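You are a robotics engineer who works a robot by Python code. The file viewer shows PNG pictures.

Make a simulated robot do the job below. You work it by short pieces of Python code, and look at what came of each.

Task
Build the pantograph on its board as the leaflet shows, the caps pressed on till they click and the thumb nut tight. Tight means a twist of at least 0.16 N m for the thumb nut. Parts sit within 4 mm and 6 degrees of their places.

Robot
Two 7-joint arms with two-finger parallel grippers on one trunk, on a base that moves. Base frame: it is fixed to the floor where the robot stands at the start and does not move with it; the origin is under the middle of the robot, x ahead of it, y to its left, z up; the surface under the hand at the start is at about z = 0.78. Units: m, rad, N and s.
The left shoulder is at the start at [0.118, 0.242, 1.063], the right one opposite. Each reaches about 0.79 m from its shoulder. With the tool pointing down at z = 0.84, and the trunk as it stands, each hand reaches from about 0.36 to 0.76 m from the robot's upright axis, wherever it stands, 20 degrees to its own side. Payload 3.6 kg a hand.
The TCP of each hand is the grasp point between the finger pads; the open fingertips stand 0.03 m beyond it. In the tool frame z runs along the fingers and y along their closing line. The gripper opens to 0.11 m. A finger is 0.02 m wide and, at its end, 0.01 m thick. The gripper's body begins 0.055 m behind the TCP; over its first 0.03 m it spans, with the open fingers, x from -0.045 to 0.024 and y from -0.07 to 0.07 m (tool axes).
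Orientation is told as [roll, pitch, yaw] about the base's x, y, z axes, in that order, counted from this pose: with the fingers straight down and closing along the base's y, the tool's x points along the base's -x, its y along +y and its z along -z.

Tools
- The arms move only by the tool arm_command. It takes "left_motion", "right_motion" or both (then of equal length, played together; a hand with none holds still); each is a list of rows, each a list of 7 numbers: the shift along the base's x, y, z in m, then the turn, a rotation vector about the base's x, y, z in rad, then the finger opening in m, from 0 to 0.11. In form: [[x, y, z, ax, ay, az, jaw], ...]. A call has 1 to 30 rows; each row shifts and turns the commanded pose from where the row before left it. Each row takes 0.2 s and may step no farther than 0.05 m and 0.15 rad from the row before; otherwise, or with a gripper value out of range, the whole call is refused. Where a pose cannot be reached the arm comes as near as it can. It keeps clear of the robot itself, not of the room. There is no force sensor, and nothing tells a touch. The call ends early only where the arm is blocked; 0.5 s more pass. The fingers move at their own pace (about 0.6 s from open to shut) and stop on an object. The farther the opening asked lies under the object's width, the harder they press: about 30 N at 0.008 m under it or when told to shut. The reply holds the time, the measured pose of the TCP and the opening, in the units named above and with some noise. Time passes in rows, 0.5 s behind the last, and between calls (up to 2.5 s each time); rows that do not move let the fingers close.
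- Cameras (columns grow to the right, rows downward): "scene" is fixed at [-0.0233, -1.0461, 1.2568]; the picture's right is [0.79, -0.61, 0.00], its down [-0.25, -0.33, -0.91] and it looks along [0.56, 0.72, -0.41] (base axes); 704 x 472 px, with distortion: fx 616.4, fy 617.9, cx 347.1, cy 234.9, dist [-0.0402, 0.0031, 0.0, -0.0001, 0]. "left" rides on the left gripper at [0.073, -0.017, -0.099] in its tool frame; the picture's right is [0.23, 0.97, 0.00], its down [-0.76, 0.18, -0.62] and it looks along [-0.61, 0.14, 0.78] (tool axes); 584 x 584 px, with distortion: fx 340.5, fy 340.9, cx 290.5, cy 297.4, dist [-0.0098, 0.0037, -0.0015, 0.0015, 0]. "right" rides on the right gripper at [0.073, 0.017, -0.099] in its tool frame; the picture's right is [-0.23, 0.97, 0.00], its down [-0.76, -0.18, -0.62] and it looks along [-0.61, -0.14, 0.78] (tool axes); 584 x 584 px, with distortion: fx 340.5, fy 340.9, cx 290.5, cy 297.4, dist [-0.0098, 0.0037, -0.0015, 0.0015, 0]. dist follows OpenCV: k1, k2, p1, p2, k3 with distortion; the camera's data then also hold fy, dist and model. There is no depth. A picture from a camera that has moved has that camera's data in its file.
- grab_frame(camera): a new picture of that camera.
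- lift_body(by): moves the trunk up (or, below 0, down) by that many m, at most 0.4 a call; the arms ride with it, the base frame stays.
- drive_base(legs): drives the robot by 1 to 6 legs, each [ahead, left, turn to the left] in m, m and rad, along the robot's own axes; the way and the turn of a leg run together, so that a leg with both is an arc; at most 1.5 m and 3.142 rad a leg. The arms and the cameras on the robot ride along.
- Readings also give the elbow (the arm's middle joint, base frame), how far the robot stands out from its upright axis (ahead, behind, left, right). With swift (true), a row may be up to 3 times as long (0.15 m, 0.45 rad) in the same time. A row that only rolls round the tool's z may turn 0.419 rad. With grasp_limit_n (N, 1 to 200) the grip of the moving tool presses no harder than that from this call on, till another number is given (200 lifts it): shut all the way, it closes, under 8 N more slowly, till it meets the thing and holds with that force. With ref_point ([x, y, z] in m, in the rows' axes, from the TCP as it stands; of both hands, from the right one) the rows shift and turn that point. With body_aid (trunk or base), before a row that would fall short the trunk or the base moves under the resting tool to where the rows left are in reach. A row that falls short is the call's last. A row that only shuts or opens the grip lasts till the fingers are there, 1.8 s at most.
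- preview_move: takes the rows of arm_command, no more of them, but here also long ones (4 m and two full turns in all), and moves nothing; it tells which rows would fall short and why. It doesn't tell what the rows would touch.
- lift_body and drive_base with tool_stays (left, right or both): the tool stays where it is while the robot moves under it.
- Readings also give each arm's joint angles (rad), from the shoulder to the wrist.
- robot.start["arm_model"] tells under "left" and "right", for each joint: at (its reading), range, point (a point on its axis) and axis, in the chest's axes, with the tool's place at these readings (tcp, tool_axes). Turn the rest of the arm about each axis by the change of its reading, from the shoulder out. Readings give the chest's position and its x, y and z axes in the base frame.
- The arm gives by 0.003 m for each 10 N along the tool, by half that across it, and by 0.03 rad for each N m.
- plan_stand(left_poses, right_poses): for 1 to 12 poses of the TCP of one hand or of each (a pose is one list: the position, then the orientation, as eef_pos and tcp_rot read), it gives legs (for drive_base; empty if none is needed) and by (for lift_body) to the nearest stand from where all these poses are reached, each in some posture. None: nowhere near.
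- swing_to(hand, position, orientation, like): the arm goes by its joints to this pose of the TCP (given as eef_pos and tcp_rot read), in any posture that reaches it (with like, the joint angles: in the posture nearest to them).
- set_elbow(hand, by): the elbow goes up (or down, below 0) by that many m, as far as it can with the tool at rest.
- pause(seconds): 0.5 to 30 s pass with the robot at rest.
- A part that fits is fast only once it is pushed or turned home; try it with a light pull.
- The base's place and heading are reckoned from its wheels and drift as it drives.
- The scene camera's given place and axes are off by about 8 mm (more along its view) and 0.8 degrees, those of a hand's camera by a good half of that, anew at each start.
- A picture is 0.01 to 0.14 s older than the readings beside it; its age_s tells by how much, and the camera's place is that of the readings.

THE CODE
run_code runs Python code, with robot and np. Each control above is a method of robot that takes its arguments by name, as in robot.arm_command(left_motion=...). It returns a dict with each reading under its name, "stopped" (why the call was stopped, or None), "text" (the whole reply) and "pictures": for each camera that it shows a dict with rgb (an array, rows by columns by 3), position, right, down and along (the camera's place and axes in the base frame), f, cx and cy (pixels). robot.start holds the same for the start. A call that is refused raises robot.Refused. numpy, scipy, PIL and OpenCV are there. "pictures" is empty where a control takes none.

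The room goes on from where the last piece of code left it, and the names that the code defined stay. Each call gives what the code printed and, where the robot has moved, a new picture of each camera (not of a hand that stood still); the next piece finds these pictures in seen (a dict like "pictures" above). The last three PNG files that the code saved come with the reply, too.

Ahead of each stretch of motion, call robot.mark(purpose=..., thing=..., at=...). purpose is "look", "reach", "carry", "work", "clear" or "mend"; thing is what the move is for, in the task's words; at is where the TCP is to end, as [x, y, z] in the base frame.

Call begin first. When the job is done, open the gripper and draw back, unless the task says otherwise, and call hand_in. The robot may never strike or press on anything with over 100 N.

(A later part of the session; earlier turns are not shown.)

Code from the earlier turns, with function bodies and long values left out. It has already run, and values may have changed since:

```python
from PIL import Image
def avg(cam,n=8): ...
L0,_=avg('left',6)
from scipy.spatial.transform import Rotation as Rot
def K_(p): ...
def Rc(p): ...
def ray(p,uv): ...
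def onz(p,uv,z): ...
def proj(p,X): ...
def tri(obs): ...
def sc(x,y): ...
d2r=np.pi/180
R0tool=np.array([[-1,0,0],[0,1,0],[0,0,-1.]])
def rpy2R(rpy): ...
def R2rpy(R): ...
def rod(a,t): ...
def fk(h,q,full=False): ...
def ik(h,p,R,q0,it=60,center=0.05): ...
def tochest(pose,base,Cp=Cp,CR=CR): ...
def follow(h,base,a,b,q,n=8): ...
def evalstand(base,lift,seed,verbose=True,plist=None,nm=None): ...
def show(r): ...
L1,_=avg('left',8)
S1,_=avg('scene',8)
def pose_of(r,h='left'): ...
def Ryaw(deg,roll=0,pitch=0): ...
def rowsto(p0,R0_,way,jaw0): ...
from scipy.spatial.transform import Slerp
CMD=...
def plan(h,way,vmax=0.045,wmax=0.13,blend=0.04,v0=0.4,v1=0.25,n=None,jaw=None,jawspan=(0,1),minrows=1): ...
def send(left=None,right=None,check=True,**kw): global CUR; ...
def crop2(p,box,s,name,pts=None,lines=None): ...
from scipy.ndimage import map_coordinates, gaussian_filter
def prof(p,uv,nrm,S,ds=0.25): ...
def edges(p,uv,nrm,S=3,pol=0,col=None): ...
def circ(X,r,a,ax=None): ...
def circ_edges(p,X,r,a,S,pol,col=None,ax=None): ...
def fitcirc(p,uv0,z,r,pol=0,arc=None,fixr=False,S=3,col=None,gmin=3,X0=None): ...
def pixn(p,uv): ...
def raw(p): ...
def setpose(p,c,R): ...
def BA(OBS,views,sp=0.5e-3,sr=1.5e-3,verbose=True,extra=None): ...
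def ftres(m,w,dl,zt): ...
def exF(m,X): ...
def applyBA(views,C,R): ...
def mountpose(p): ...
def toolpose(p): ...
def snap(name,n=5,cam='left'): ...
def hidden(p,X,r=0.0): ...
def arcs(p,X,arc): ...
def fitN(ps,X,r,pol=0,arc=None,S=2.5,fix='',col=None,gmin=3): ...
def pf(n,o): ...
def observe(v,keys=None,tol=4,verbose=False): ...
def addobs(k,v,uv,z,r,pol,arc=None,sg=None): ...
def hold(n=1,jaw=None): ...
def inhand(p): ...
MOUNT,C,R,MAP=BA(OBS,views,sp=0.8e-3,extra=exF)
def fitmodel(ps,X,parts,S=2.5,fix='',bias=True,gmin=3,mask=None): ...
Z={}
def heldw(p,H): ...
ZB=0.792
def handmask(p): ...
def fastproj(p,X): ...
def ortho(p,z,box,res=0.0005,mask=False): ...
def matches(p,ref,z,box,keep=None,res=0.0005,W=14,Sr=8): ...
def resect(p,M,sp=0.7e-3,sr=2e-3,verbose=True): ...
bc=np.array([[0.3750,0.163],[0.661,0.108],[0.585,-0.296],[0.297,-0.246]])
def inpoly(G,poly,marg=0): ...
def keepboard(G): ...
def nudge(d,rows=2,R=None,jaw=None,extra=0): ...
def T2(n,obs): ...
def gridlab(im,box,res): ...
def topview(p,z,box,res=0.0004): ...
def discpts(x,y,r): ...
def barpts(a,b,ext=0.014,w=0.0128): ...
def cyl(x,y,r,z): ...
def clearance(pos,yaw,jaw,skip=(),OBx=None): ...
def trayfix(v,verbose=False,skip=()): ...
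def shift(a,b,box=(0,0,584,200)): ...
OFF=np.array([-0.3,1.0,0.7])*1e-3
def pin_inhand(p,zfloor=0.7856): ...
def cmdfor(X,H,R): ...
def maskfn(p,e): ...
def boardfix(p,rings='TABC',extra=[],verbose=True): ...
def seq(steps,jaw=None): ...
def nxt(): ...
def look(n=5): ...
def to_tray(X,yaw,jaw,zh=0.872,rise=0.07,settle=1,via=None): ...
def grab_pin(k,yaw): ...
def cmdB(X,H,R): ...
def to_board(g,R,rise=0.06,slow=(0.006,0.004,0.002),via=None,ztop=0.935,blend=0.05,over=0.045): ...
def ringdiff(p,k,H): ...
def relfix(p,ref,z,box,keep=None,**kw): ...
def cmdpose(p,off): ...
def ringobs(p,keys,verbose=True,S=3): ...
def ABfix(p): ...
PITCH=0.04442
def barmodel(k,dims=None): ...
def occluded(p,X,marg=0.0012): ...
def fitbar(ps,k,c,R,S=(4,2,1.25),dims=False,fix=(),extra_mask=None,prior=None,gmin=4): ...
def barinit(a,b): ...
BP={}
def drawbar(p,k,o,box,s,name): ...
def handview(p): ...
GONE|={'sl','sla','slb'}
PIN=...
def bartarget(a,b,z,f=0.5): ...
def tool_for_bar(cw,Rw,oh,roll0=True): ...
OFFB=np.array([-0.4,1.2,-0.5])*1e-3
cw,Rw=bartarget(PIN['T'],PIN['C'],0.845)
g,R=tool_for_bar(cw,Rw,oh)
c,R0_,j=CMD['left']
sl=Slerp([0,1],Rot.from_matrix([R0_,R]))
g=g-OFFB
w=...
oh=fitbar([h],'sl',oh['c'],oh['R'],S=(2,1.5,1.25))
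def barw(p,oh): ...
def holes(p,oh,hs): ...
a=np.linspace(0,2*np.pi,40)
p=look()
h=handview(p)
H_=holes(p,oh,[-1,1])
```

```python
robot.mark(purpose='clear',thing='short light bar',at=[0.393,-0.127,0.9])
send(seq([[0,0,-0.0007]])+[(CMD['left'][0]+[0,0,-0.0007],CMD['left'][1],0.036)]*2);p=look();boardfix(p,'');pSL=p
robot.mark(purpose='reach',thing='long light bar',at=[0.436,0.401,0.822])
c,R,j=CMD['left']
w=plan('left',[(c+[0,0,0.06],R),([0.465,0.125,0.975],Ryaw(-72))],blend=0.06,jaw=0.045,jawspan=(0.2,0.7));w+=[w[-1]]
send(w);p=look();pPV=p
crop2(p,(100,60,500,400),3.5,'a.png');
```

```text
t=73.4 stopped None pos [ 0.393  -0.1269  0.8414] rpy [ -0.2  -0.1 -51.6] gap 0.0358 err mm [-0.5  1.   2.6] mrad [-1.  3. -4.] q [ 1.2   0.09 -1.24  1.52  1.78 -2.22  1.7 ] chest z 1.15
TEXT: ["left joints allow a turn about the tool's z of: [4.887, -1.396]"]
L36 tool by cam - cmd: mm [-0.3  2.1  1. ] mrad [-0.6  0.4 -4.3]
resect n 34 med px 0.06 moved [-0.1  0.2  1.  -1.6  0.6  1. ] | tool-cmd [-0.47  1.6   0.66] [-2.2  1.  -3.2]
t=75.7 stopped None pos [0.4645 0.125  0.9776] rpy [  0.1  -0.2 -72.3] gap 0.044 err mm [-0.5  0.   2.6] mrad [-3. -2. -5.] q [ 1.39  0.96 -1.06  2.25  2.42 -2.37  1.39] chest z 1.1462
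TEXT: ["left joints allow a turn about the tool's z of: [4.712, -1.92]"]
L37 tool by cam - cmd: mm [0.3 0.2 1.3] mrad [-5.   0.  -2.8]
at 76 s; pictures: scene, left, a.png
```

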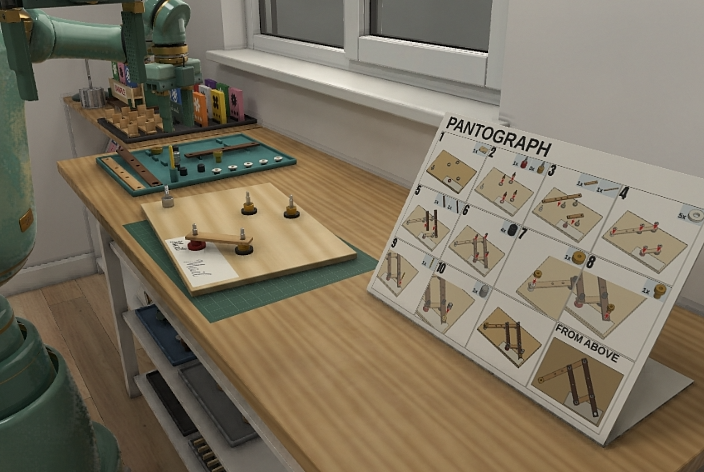

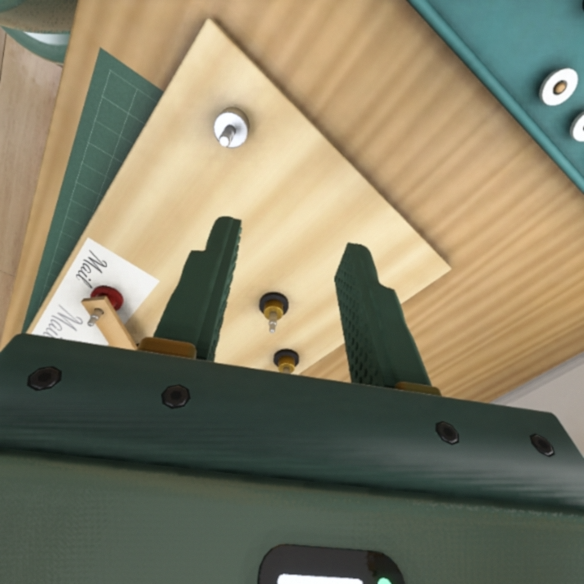

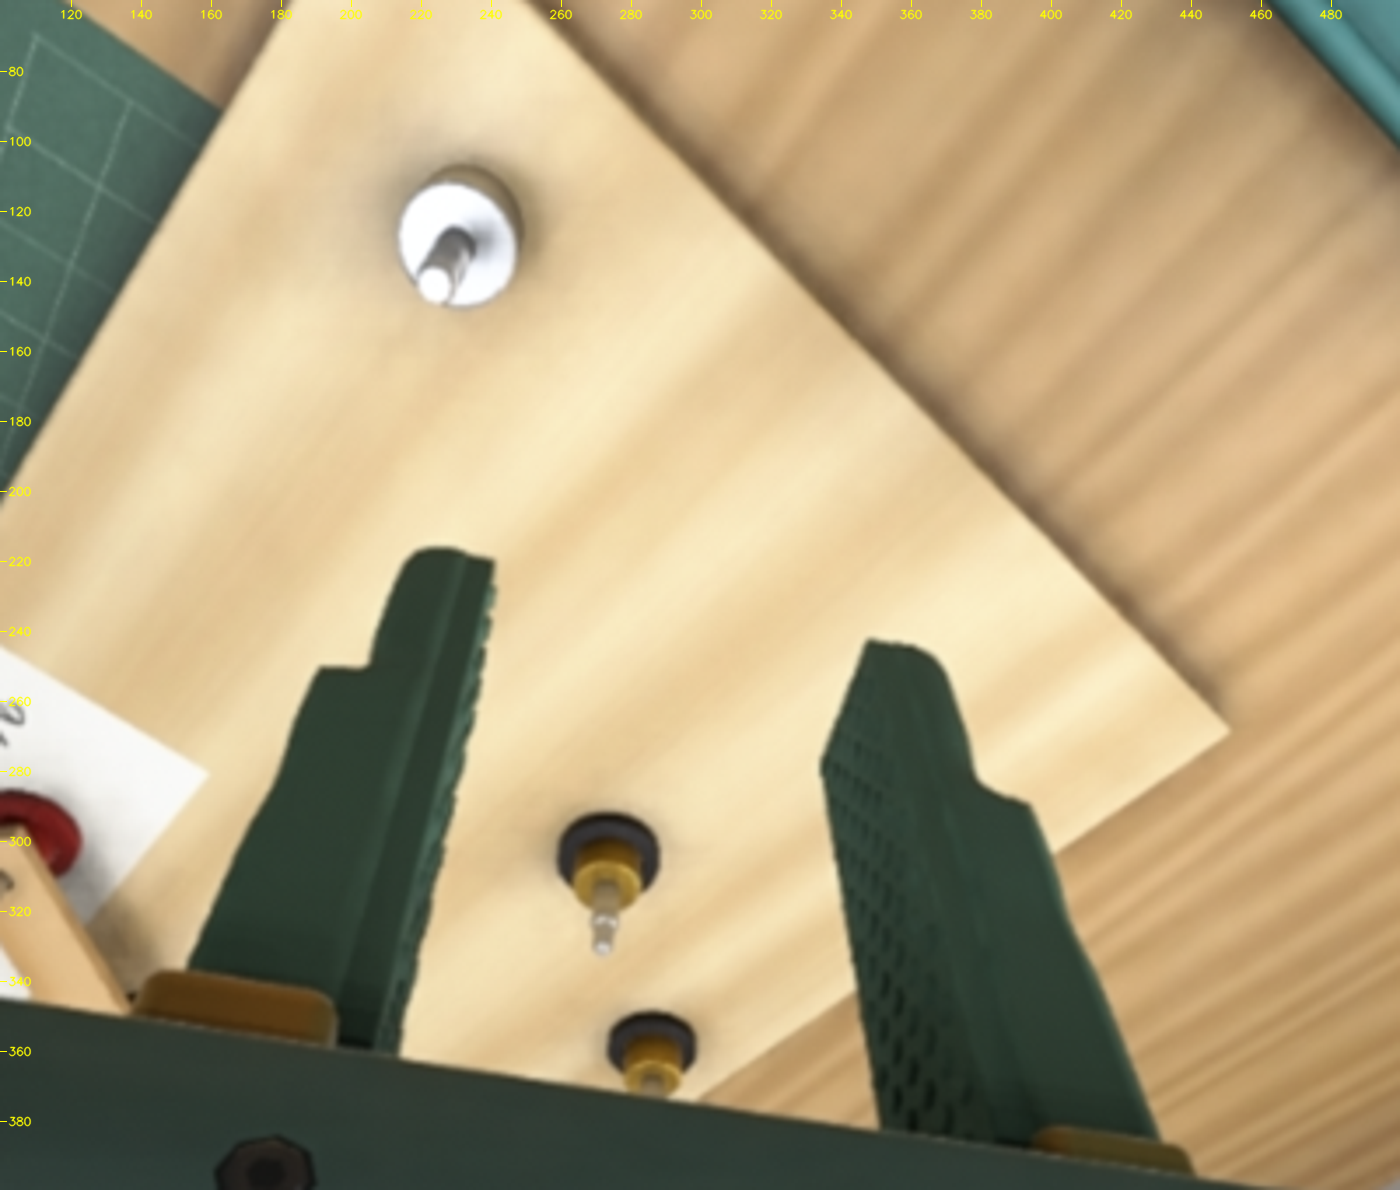

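```python
p=pPV
def keepboard(G):
    ok=inpoly(G,bc,0.002)
    for X in list(Z.values())+[[0.42,0.1155]]: ok&=np.linalg.norm(G[...,:2]-np.array(X)[:2],axis=-1)>0.02
    return ok
boardfix(p,'AB')
X0=onz(p,[(230.5,129.5)],0.8095)
o=fitN([p],X0,.012,-1,None,fix='z');pf('pivot base top',o);PV=o['X']
pf('pivot base bottom',fitN([p],[*PV[:2],.792],.012,0,(-70,70),fix='xy'))
o2=fitN([p],[*PV[:2],.835],.003,-1,(-100,100),fix='xy');pf('pivot tip',o2)
pf('pivot with L1,L0',fitN([p,L1,L0],PV,.012,-1,(-120,120)))
u=(Z['B']-PV)[:2];L=np.linalg.norm(u);u/=L;n=np.array([-u[1],u[0]])
print('P-B',L,3*2*PITCH,'A along',(Z['A']-PV)[:2]@u,4*PITCH,'A across',(Z['A']-PV)[:2]@n,'yaw',np.arctan2(u[1],u[0])/d2r)
for k in'AB': pf(k+' pin top',fitN([p],[*PIN[k],.8095],.0099,0,(-120,120),fix='z',S=1.5))
print('corners',onz(p,[(210.3,17.5),(451.2,268.3)],ZB))
crop2(p,(200,95,265,160),12,'a.png')
# profile across the gap at the tray's front
def profile(p,c,n,z,lo,hi,t=None,w=0.004):
    s=np.arange(lo,hi,0.00025);tt=np.cross([0,0,1],n);out=[]
    for k in np.linspace(-w,w,9):
        G=np.r_[c[:2],z]+s[:,None]*n+k*tt;u,v=fastproj(p,G);out.append(np.stack([map_coordinates(p['f32'][...,i],[v,u],order=1) for i in range(3)],1))
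    return s,np.mean(out,0)
b=BP['ll'];nx=-b['R'][:,1]
for yy in(-0.12,-0.05):
  s,I=profile(L1,b['c']+b['R'][:,0]*yy,nx,0.795,-0.028,-0.008);print(yy,L1['position']);print([(round(a*1e3,1),int(i[0]),int(i[1])) for a,i in zip(s[::3],I[::3])])
Image.fromarray(topview(L1,0.795,(0.385,0.50,0.24,0.42),0.00015)).save('b.png')
```

```text
ring A [ 0.85 -2.27  0.  ] rms 0.14 46 True
  ring B [ 1.22 -2.31  0.  ] rms 0.19 46 True
resect n 24 med px 0.12 moved [ 0.5  0.6  0.8 -0.7  2.2  0.5] | tool-cmd [0.08 1.52 0.4 ] [-5.8  2.2 -2.3]
pivot base top [418.53 118.51 809.5 ] r 11.49 rms 0.26 57
pivot base bottom [418.53 118.51 793.02] r 12.09 rms 0.11 36
pivot tip [418.53 118.51 837.84] r 2.82 rms 0.07 51
pivot with L1,L0 [418.83 118.82 812.06] r 11.63 rms 0.27 159
P-B 0.26626653796098987 0.26652 A along 0.17767545426895312 0.17768 A across 0.00018264680903938183 yaw -50.776237177533226
A pin top [530.29 -17.93 809.5 ] r 10.16 rms 0.18 58
B pin top [586.64 -86.54 809.5 ] r 9.90 rms 0.21 57
corners [[0.379  0.1675 0.792 ]
 [0.6594 0.1119 0.792 ]]
-0.12 [0.3869 0.2893 1.2241]
[(np.float64(-28.0), 147, 123), (np.float64(-27.2), 140, 117), (np.float64(-26.5), 132, 110), (np.float64(-25.8), 125, 105), (np.float64(-25.0), 117, 101), (np.float64(-24.2), 107, 100), (np.float64(-23.5), 93, 101), (np.float64(-22.7), 82, 108), (np.float64(-22.0), 84, 126), (np.float64(-21.2), 94, 145), (np.float64(-20.5), 103, 158), (np.float64(-19.7), 108, 164), (np.float64(-19.0), 108, 162), (np.float64(-18.2), 99, 149), (np.float64(-17.5), 78, 122), (np.float64(-16.7), 56, 91), (np.float64(-16.0), 46, 74), (np.float64(-15.2), 45, 68), (np.float64(-14.5), 48, 65), (np.float64(-13.7), 63, 68), (np.float64(-13.0), 108, 98), (np.float64(-12.2), 167, 142), (np.float64(-11.5), 203, 168), (np.float64(-10.7), 213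, 174), (np.float64(-10.0), 215, 174), (np.float64(-9.2), 216, 175), (np.float64(-8.5), 217, 177)]
-0.05 [0.3869 0.2893 1.2241]
[(np.float64(-28.0), 142, 114), (np.float64(-27.2), 138, 111), (np.float64(-26.5), 132, 107), (np.float64(-25.8), 127, 103), (np.float64(-25.0), 123, 102), (np.float64(-24.2), 116, 103), (np.float64(-23.5), 101, 103), (np.float64(-22.7), 85, 107), (np.float64(-22.0), 84, 123), (np.float64(-21.2), 94, 143), (np.float64(-20.5), 103, 157), (np.float64(-19.7), 110, 165), (np.float64(-19.0), 111, 165), (np.float64(-18.2), 102, 151), (np.float64(-17.5), 79, 121), (np.float64(-16.7), 55, 89), (np.float64(-16.0), 45, 73), (np.float64(-15.2), 46, 68), (np.float64(-14.5), 49, 64), (np.float64(-13.7), 65, 69), (np.float64(-13.0), 115, 101), (np.float64(-12.2), 176, 147), (np.float64(-11.5), 208, 169), (np.float64(-10.7), 214, 170), (np.float64(-10.0), 214, 169), (np.float64(-9.2), 214, 170), (np.float64(-8.5), 215, 171)]
at 76 s; pictures: a.png, b.png
```

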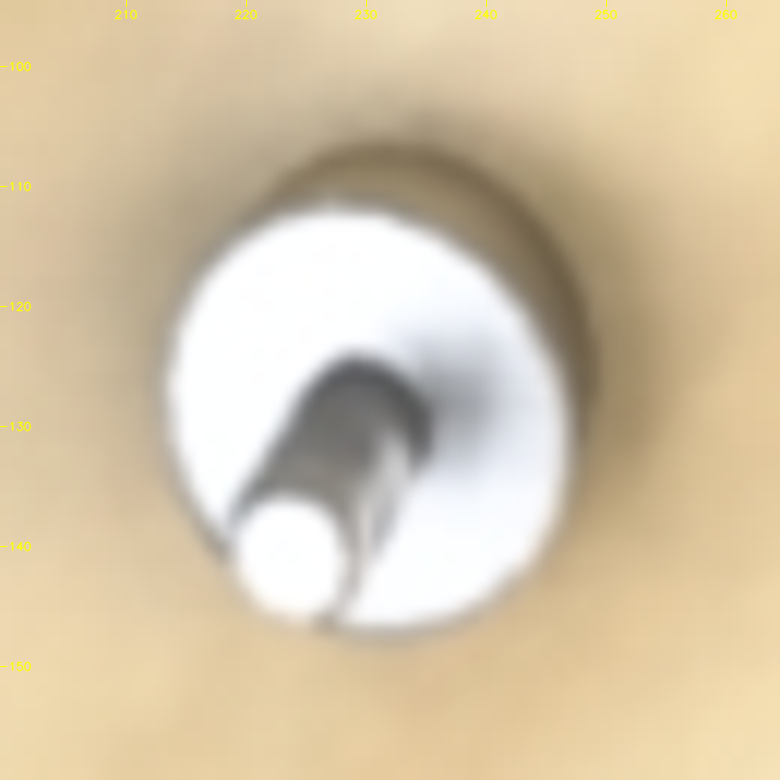

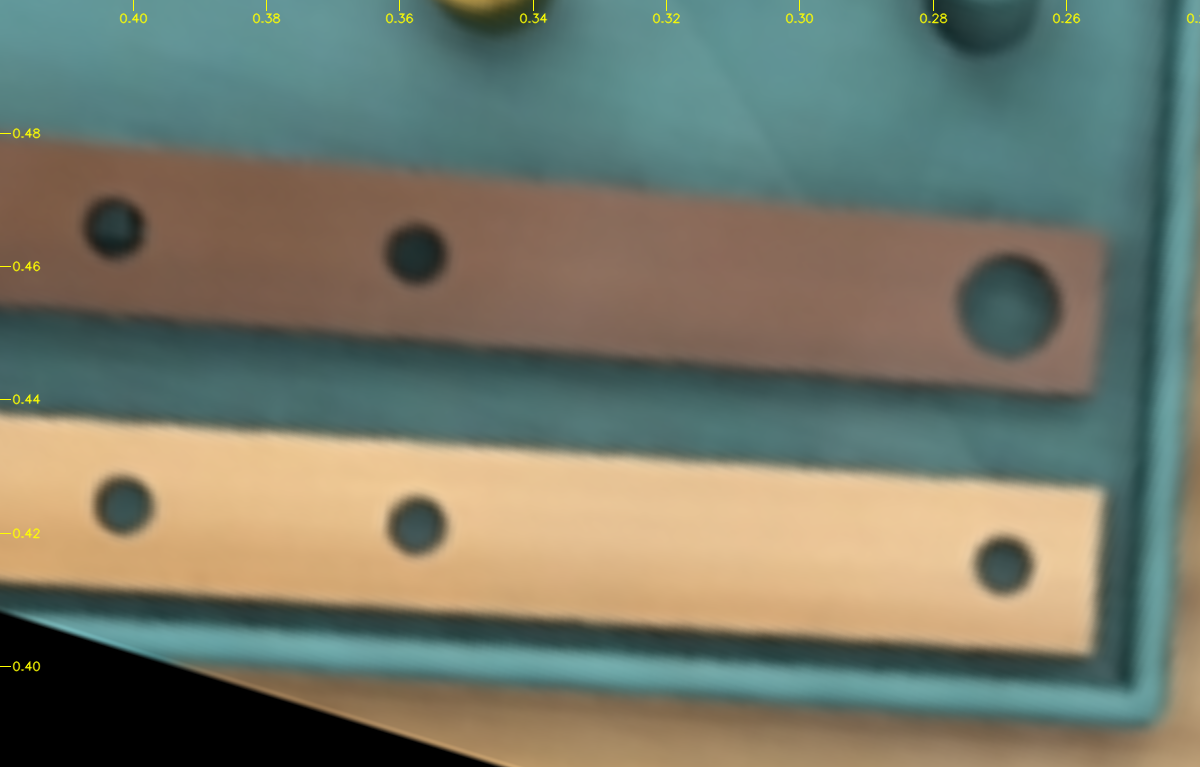

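```python
PIN['P']=PV[:2].copy();PIN['A']=np.array([.5308,-.0185]);PIN['B']=np.array([.5871,-.0875])
b=BP['ll'];nx=-b['R'][:,1];nx[2]=0;yl=-93.9
g=np.r_[(b['c']+nx*0.0079)[:2],0.845]-OFF
c,R,j=CMD['left']
w=plan('left',[([0.485,0.29,0.935],Ryaw(-86)),(g+[0.008,-0.01,0.04],Ryaw(yl)),(g,Ryaw(yl))],blend=0.05,jaw=0.014,jawspan=(0,0.6));w+=[w[-1]]
send(w);p=look();trayfix(p['name'])
ol=fitbar([p],'ll',b['c'],b['R'],fix=(3,));od=fitbar([p],'ld',BP['ld']['c'],barinit(MAP['ld0'],MAP['ld3']),fix=(3,))
crop2(p,(130,20,490,400),3.5,'a.png');
```

```text
t=78.6 stopped None pos [0.4323 0.4016 0.8465] rpy [  0.   -0.1 -94.1] gap 0.014 err mm [-0.3  0.9  2.2] mrad [-1.  0. -4.] q [ 0.82  1.99 -1.36  2.38  1.57 -1.01 -0.31] chest z 1.1463
TEXT: ["left joints allow a turn about the tool's z of: [2.618, -3.316]"]
L38 tool by cam - cmd: mm [1.9 1.6 1.4] mrad [-2.  -0.8 -4. ]
['ld2', 'ld3', 'll3', 'cap3']
resect n 4 med px 0.21 moved [-1.4 -0.5  0.1 -1.2  0.9 -0.8] | tool-cmd [0.32 0.96 1.5 ] [-3.2  0.1 -4.8]
ll c [424.3  402.61 792.49] roll,pitch,yaw [ 0.1  -0.54 86.14] rms 0.09 n 155 bias 0.10 
ld c [464.22 402.14 802.13] roll,pitch,yaw [-0.03 -4.56 85.83] rms 0.14 n 140 bias -0.09
at 79 s; pictures: scene, left, a.png
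```

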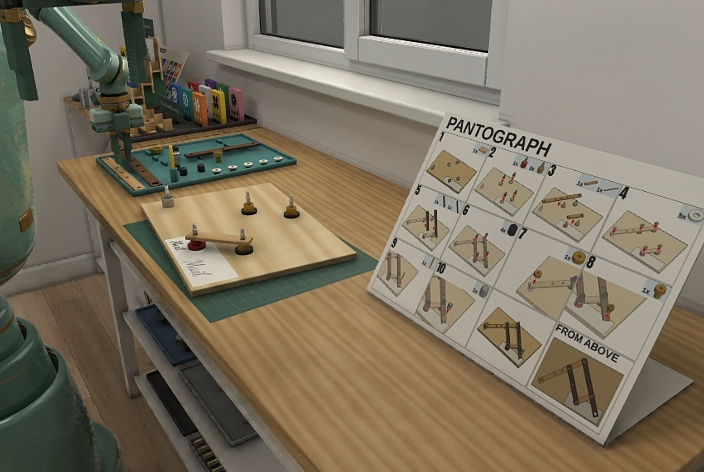

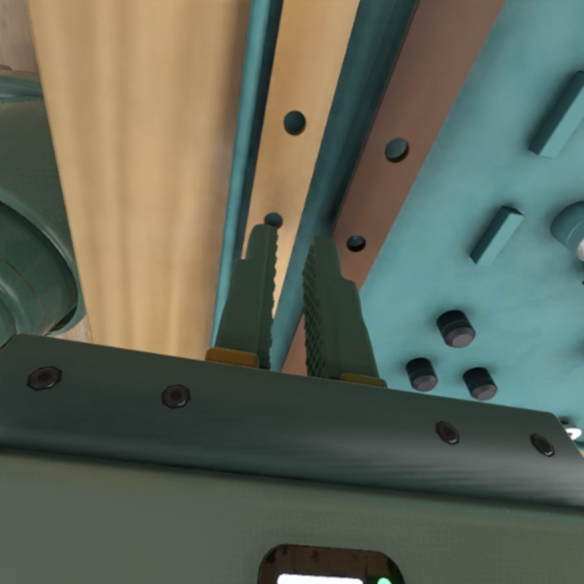

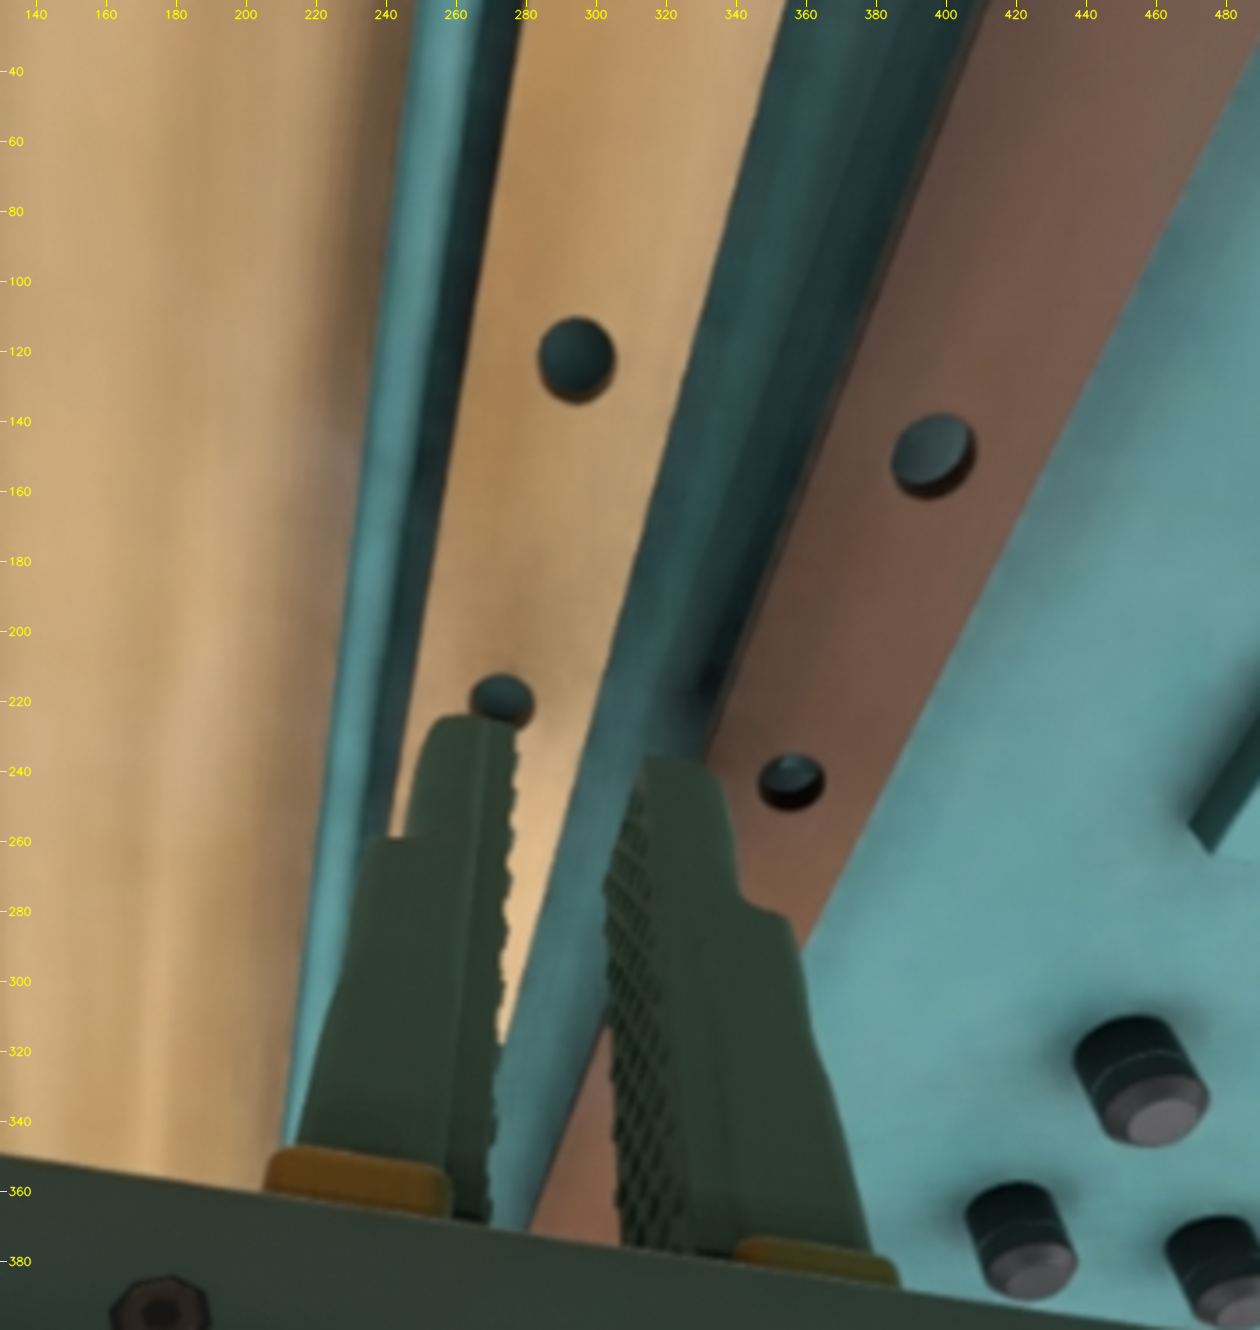

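```python
robot.mark(purpose='work',thing='long light bar',at=list(np.r_[(b['c']+nx*0.02)[:2],0.821]))
c=CMD['left'][0];dz=0.8193-c[2]
st=[[-0.0004,0,dz*0.4],[0,0,dz*0.4],[0,0,dz*0.14],[0,0,dz*0.06],[0,0,0]]+[list(nx*s) for s in(0.002,0.004,0.004,0.0022,0)]
send(seq(st));p=look()
trayfix(p['name'],skip=[k for k in MAP if k[:2] in('ll','ld')])
crop2(p,(130,20,490,400),3.5,'a.png')
print(onz(p,[(297,150)],0.7918))
```

```text
t=80.7 stopped None pos [0.4392 0.3999 0.8236] rpy [ -0.6   0.  -94. ] gap 0.0127 err mm [-5.1  0.1  4.3] mrad [ 1. 11. -2.] q [ 0.79  1.91 -1.38  2.32  1.52 -1.   -0.29] chest z 1.148
TEXT: ["left joints allow a turn about the tool's z of: [2.618, -3.142]"]
L39 tool by cam - cmd: mm [-4.6  1.6  2.7] mrad [ 0.  10.2 -3.3]
['cap3']
resect n 1 med px 0.91 moved [-0.3 -0.7  0.4 -1.1 -0.1 -0.9] | tool-cmd [-4.93  0.81  3.2 ] [-1.  10.1 -4.2]
[0.435  0.4419 0.7918]
at 81 s; pictures: scene, left, a.png
```

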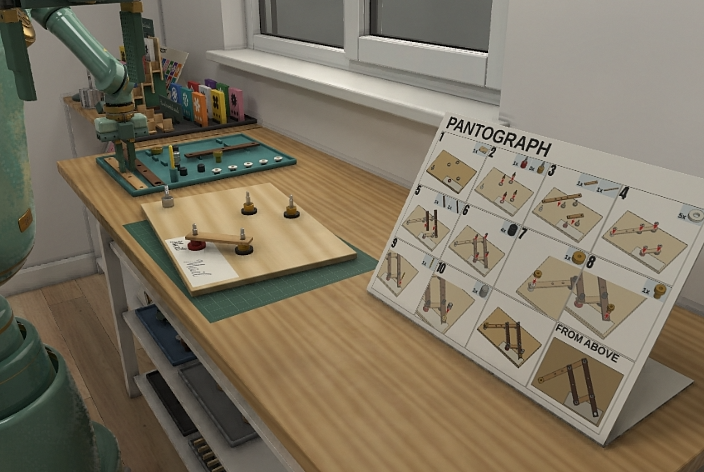

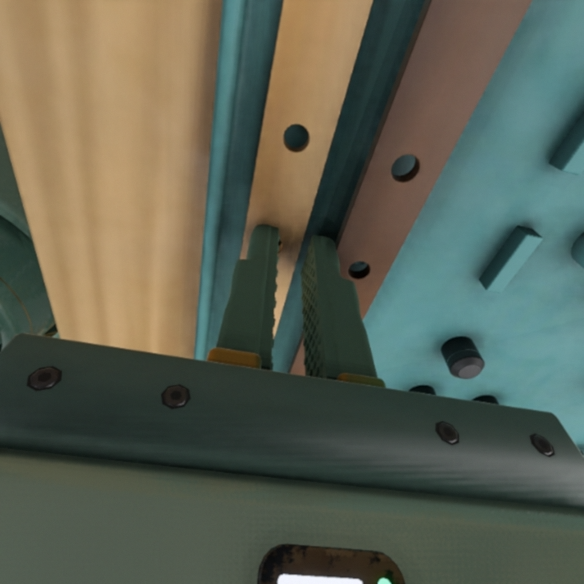

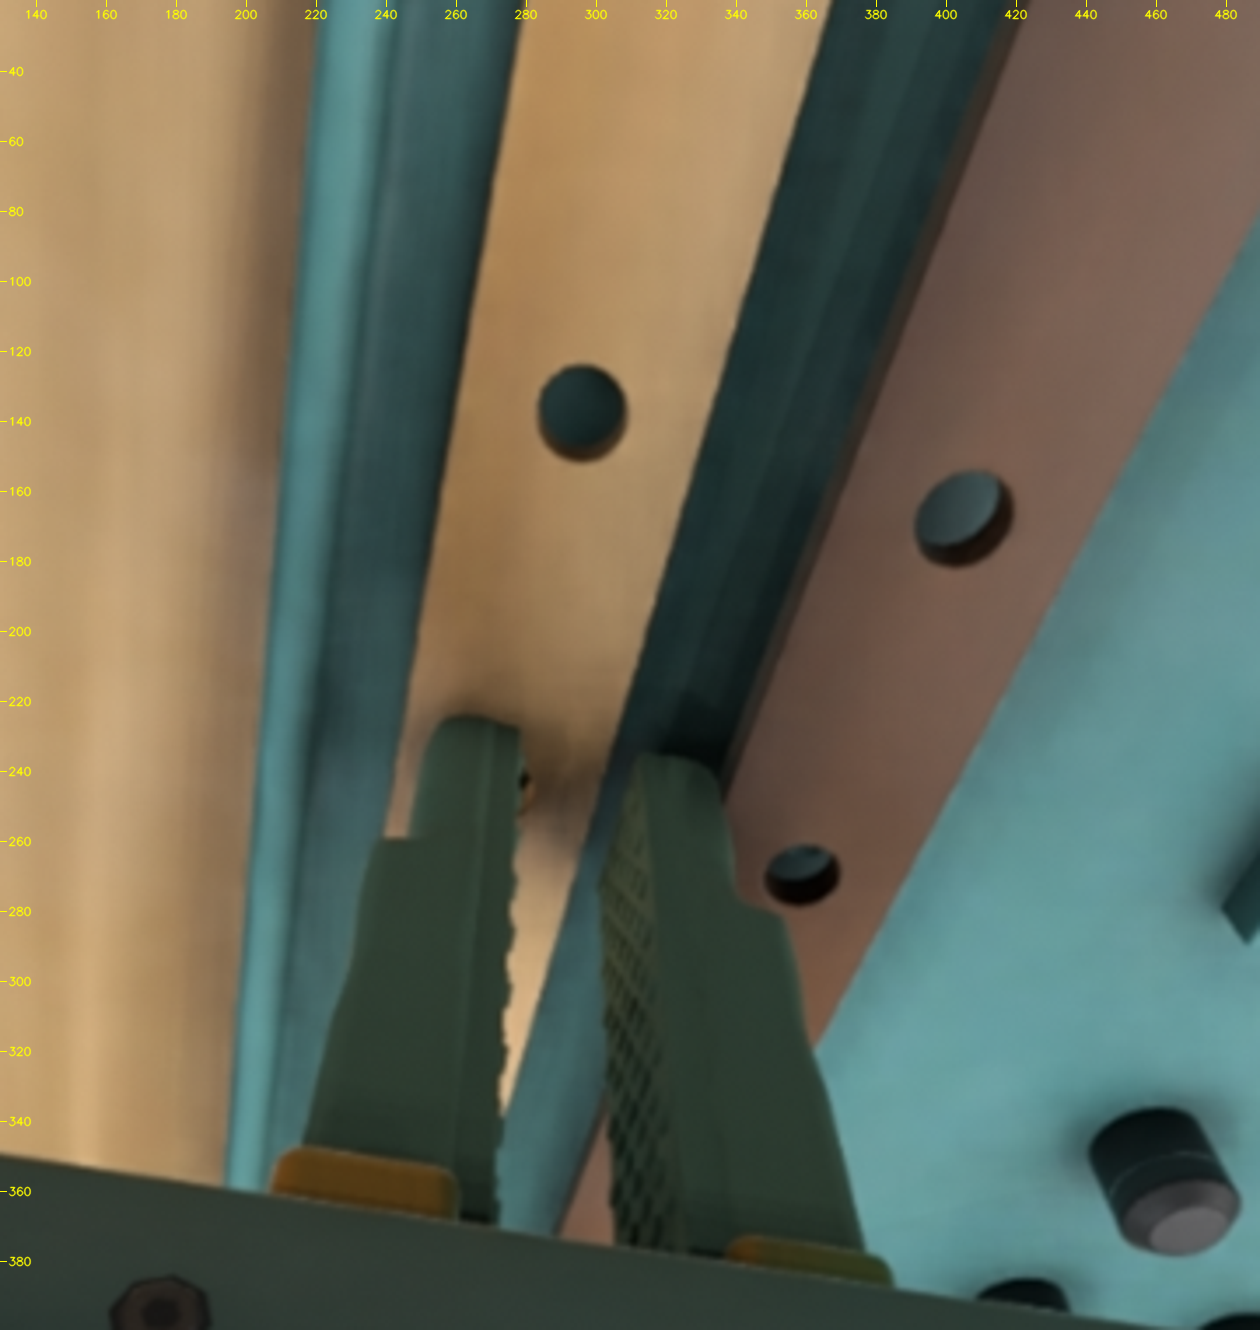

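```python
t,Rt=toolpose(p);print(t)
X=onz(p,[(296,137.5)],0.7918);print('light hole',X,MAP['ll3'])
ol=fitbar([p],'ll',b['c']+nx*((X-MAP['ll3'])@nx),b['R'],fix=(3,4,2))
X=onz(p,[(405,167.5),(358.7,269.5)],0.8025);X2=onz(p,[(358.7,269.5)],0.8005);print('dark',X[0],MAP['ld3'],X2,MAP['ld2'])
od=fitbar([p],'ld',X2,barinit(MAP['ld0'],MAP['ld3']),fix=(3,))
S3,_=avg('scene',8)
a_=crop2(S1,(90,130,200,205),12,None);b_=crop2(S3,(90,130,200,205),12,None);Image.fromarray(np.vstack([a_,b_])).save('a.png')
```

```text
[0.4394 0.4007 0.8225]
light hole [0.4339 0.446  0.7918] [0.4274 0.4467 0.7918]
ll c [430.65 401.53 791.75] roll,pitch,yaw [ 0.1   0.05 85.81] rms 0.19 n 128 bias 0.29 
dark [0.4717 0.4452 0.8025] [0.4684 0.4457 0.8025] [0.4687 0.4009 0.8005] [0.4647 0.4013 0.8006]
ld c [467.87 401.18 803.63] roll,pitch,yaw [-0.02 -0.86 85.61] rms 0.17 n 117 bias -0.04
at 81 s; pictures: a.png
```

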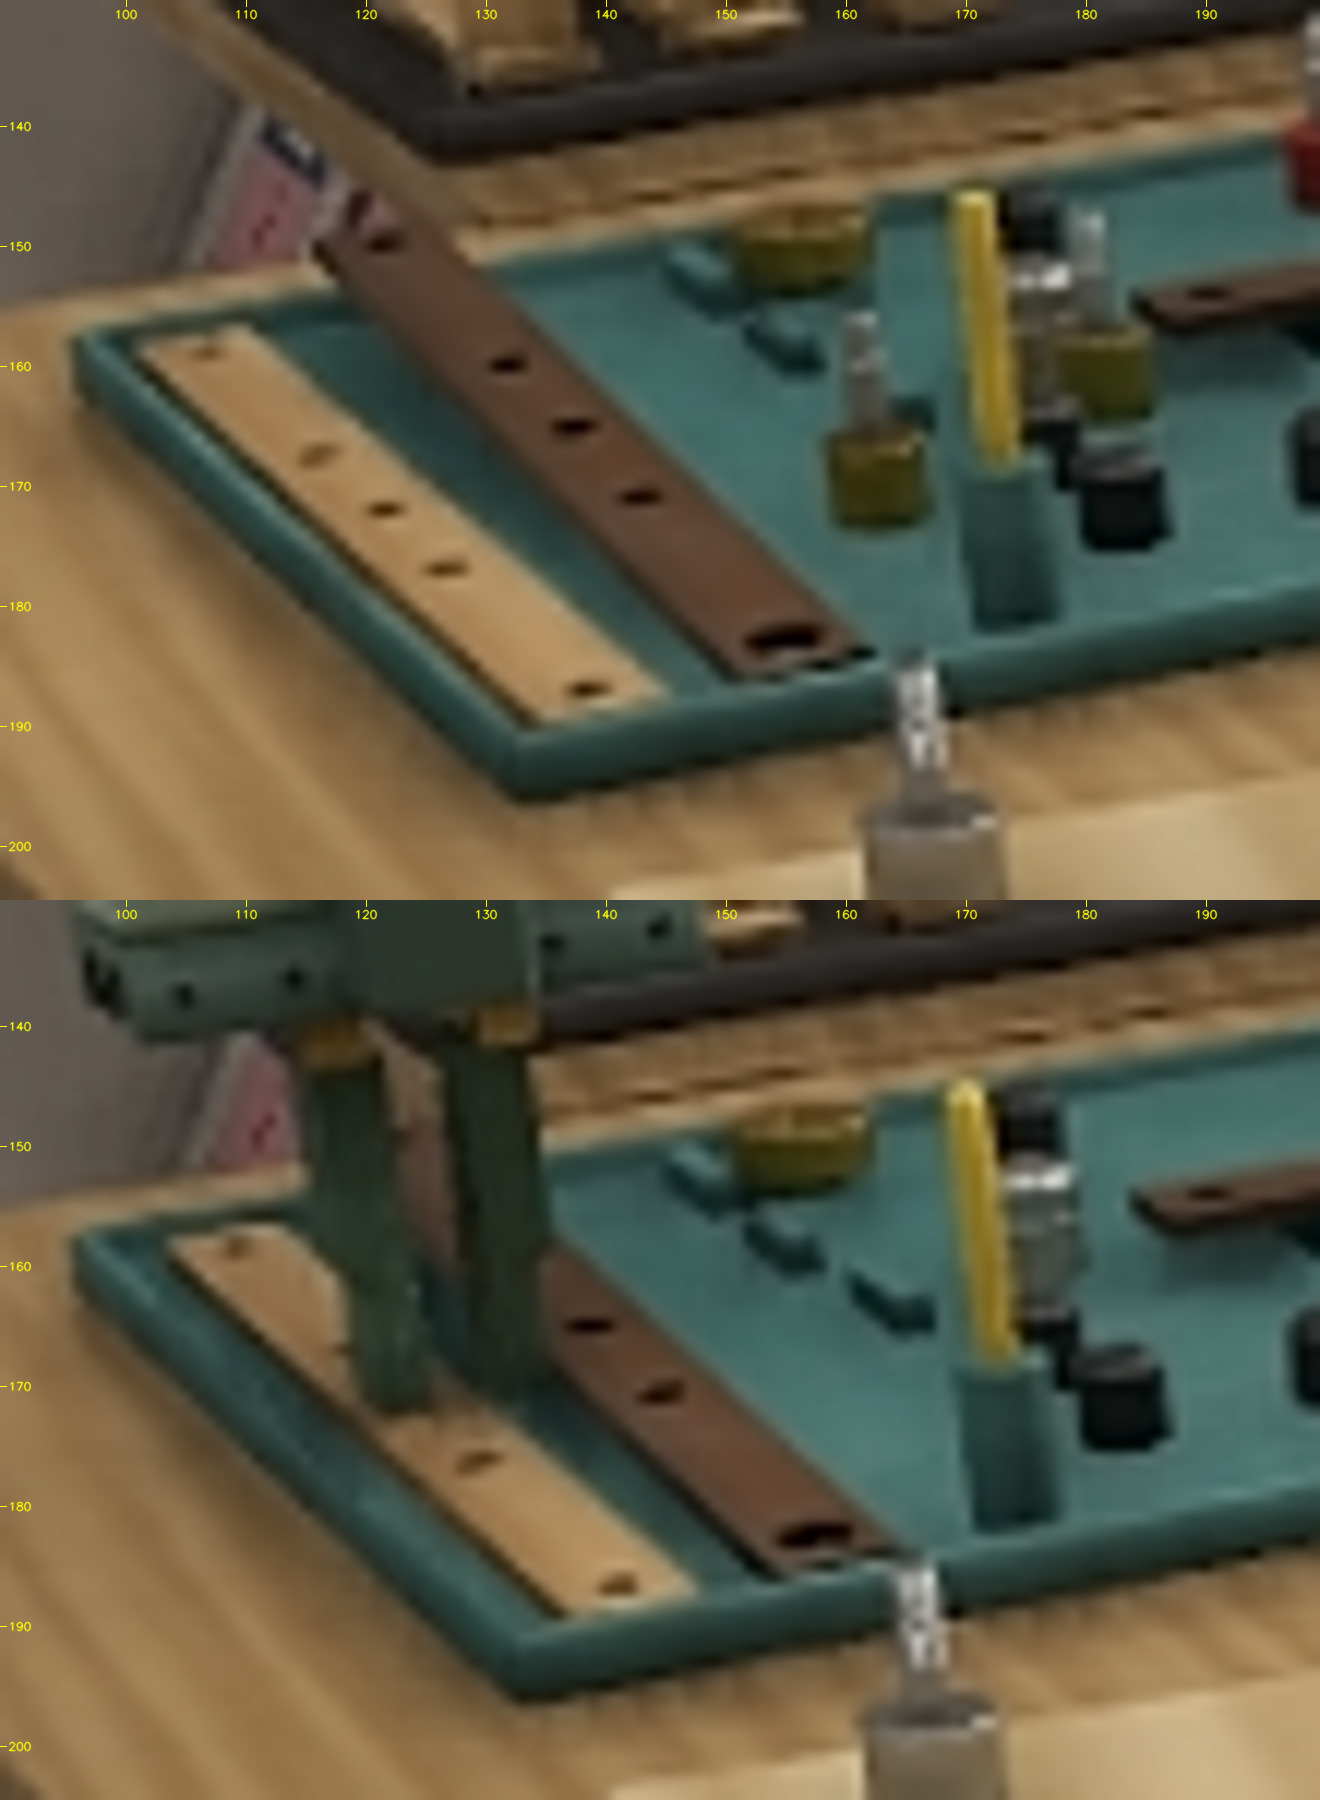

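```python
send(seq([list(nx*0.0005+[0,0,0.0008]),[0,0,0.0008],[0,0,0.0012],[0,0,0.0015],[0,0,0]]));p=look()
trayfix(p['name'],skip=[k for k in MAP if k[:2] in('ll','ld')])
t,Rt=toolpose(p);print(t)
crop2(p,(130,20,490,400),3.5,'a.png');
```

```text
t=82.1 stopped None pos [0.4446 0.4006 0.825 ] rpy [  0.   -0.1 -94.2] gap 0.0139 err mm [-0.2  0.8  1.4] mrad [-1.  0. -5.] q [ 0.8   1.92 -1.37  2.32  1.53 -1.   -0.3 ] chest z 1.1477
TEXT: ["left joints allow a turn about the tool's z of: [2.618, -3.316]"]
L40 tool by cam - cmd: mm [-0.8  1.   1.5] mrad [-2.2 -0.4 -6.4]
['cap3']
resect n 1 med px 0.60 moved [-0.7 -0.3 -0.3  0.1  0.9 -0.9] | tool-cmd [-1.68  0.76  1.12] [-2.1  0.5 -7.3]
[0.4431 0.4006 0.8247]
at 82 s; pictures: scene, left, a.png
```

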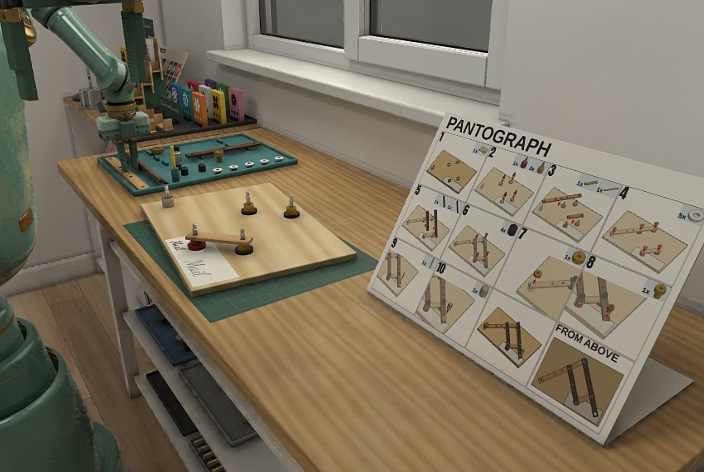

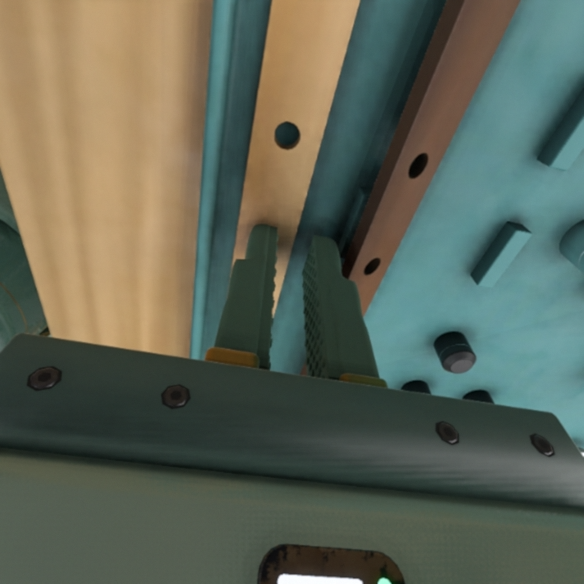

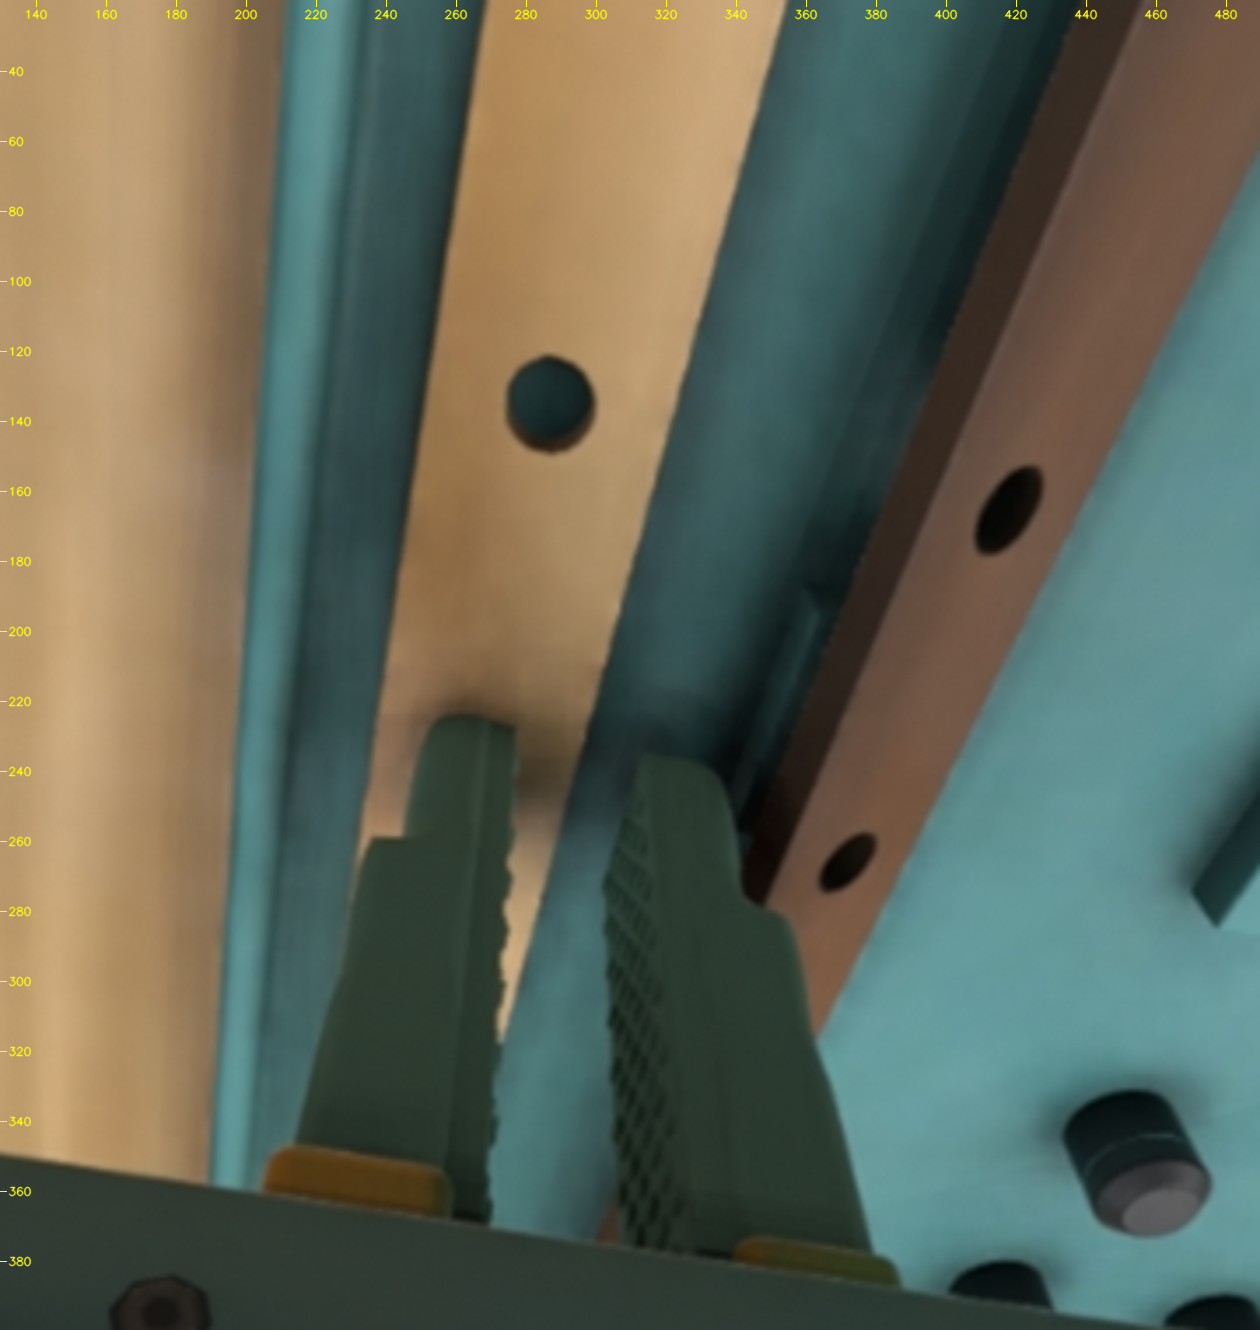

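```python
pD=p
X=onz(p,[(286.8,135)],0.7918);print('light hole',X,MAP['ll3'])
ol=fitbar([p],'ll',b['c']+nx*((X-MAP['ll3'])@nx),b['R'],fix=(3,4,2))
R0d=barinit(MAP['ld0'],MAP['ld3'])
X2=onz(p,[(371.8,266)],0.801);X3=onz(p,[(417.7,165)],0.803);print(X2,X3)
for roll in(25,35,45):
    od=fitbar([p],'ld',X2,barinit(X2,X3)@Rot.from_euler('x',roll*d2r).as_matrix(),S=(5,3,2,1.25))
def uu(X): return np.round((np.array(X)[...,:2]-ol['c'][:2])@nx[:2]*1e3,1)
print('rim inner',uu(onz(p,[(231,30),(216,200),(205,330)],0.796)),'rest',onz(p,[(359,188),(366,195),(338,250)],0.7945),uu(onz(p,[(359,188),(366,195),(338,250)],0.7945)))
print('tcp',uu(toolpose(p)[0]))
S3,_=avg('scene',8);crop2(S3,(90,130,200,205),12,'b.png')
drawbar(p,'ld',od,(300,0,540,330),4,'a.png');
```

```text
light hole [0.4348 0.4457 0.7918] [0.4274 0.4467 0.7918]
ll c [431.49 401.22 791.75] roll,pitch,yaw [ 0.1   0.05 85.74] rms 0.19 n 123 bias 0.24 
[0.4784 0.4021 0.801 ] [0.4806 0.4459 0.803 ]
ld c [479.33 400.5  798.48] roll,pitch,yaw [33.13 -1.35 86.35] rms 0.10 n 99 bias 0.22 
ld c [479.34 400.49 798.46] roll,pitch,yaw [33.11 -1.32 86.34] rms 0.09 n 98 bias 0.22 
ld c [478.09 401.14 800.44] roll,pitch,yaw [34.93 -2.72 86.81] rms 0.18 n 112 bias -0.39 
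rim inner [-22.2 -21.7 -21.1] rest [[0.4651 0.4319 0.7945]
 [0.4686 0.4297 0.7945]
 [0.4638 0.4038 0.7945]] [31.4 35.  32. ]
tcp 11.7
at 82 s; pictures: b.png, a.png
```

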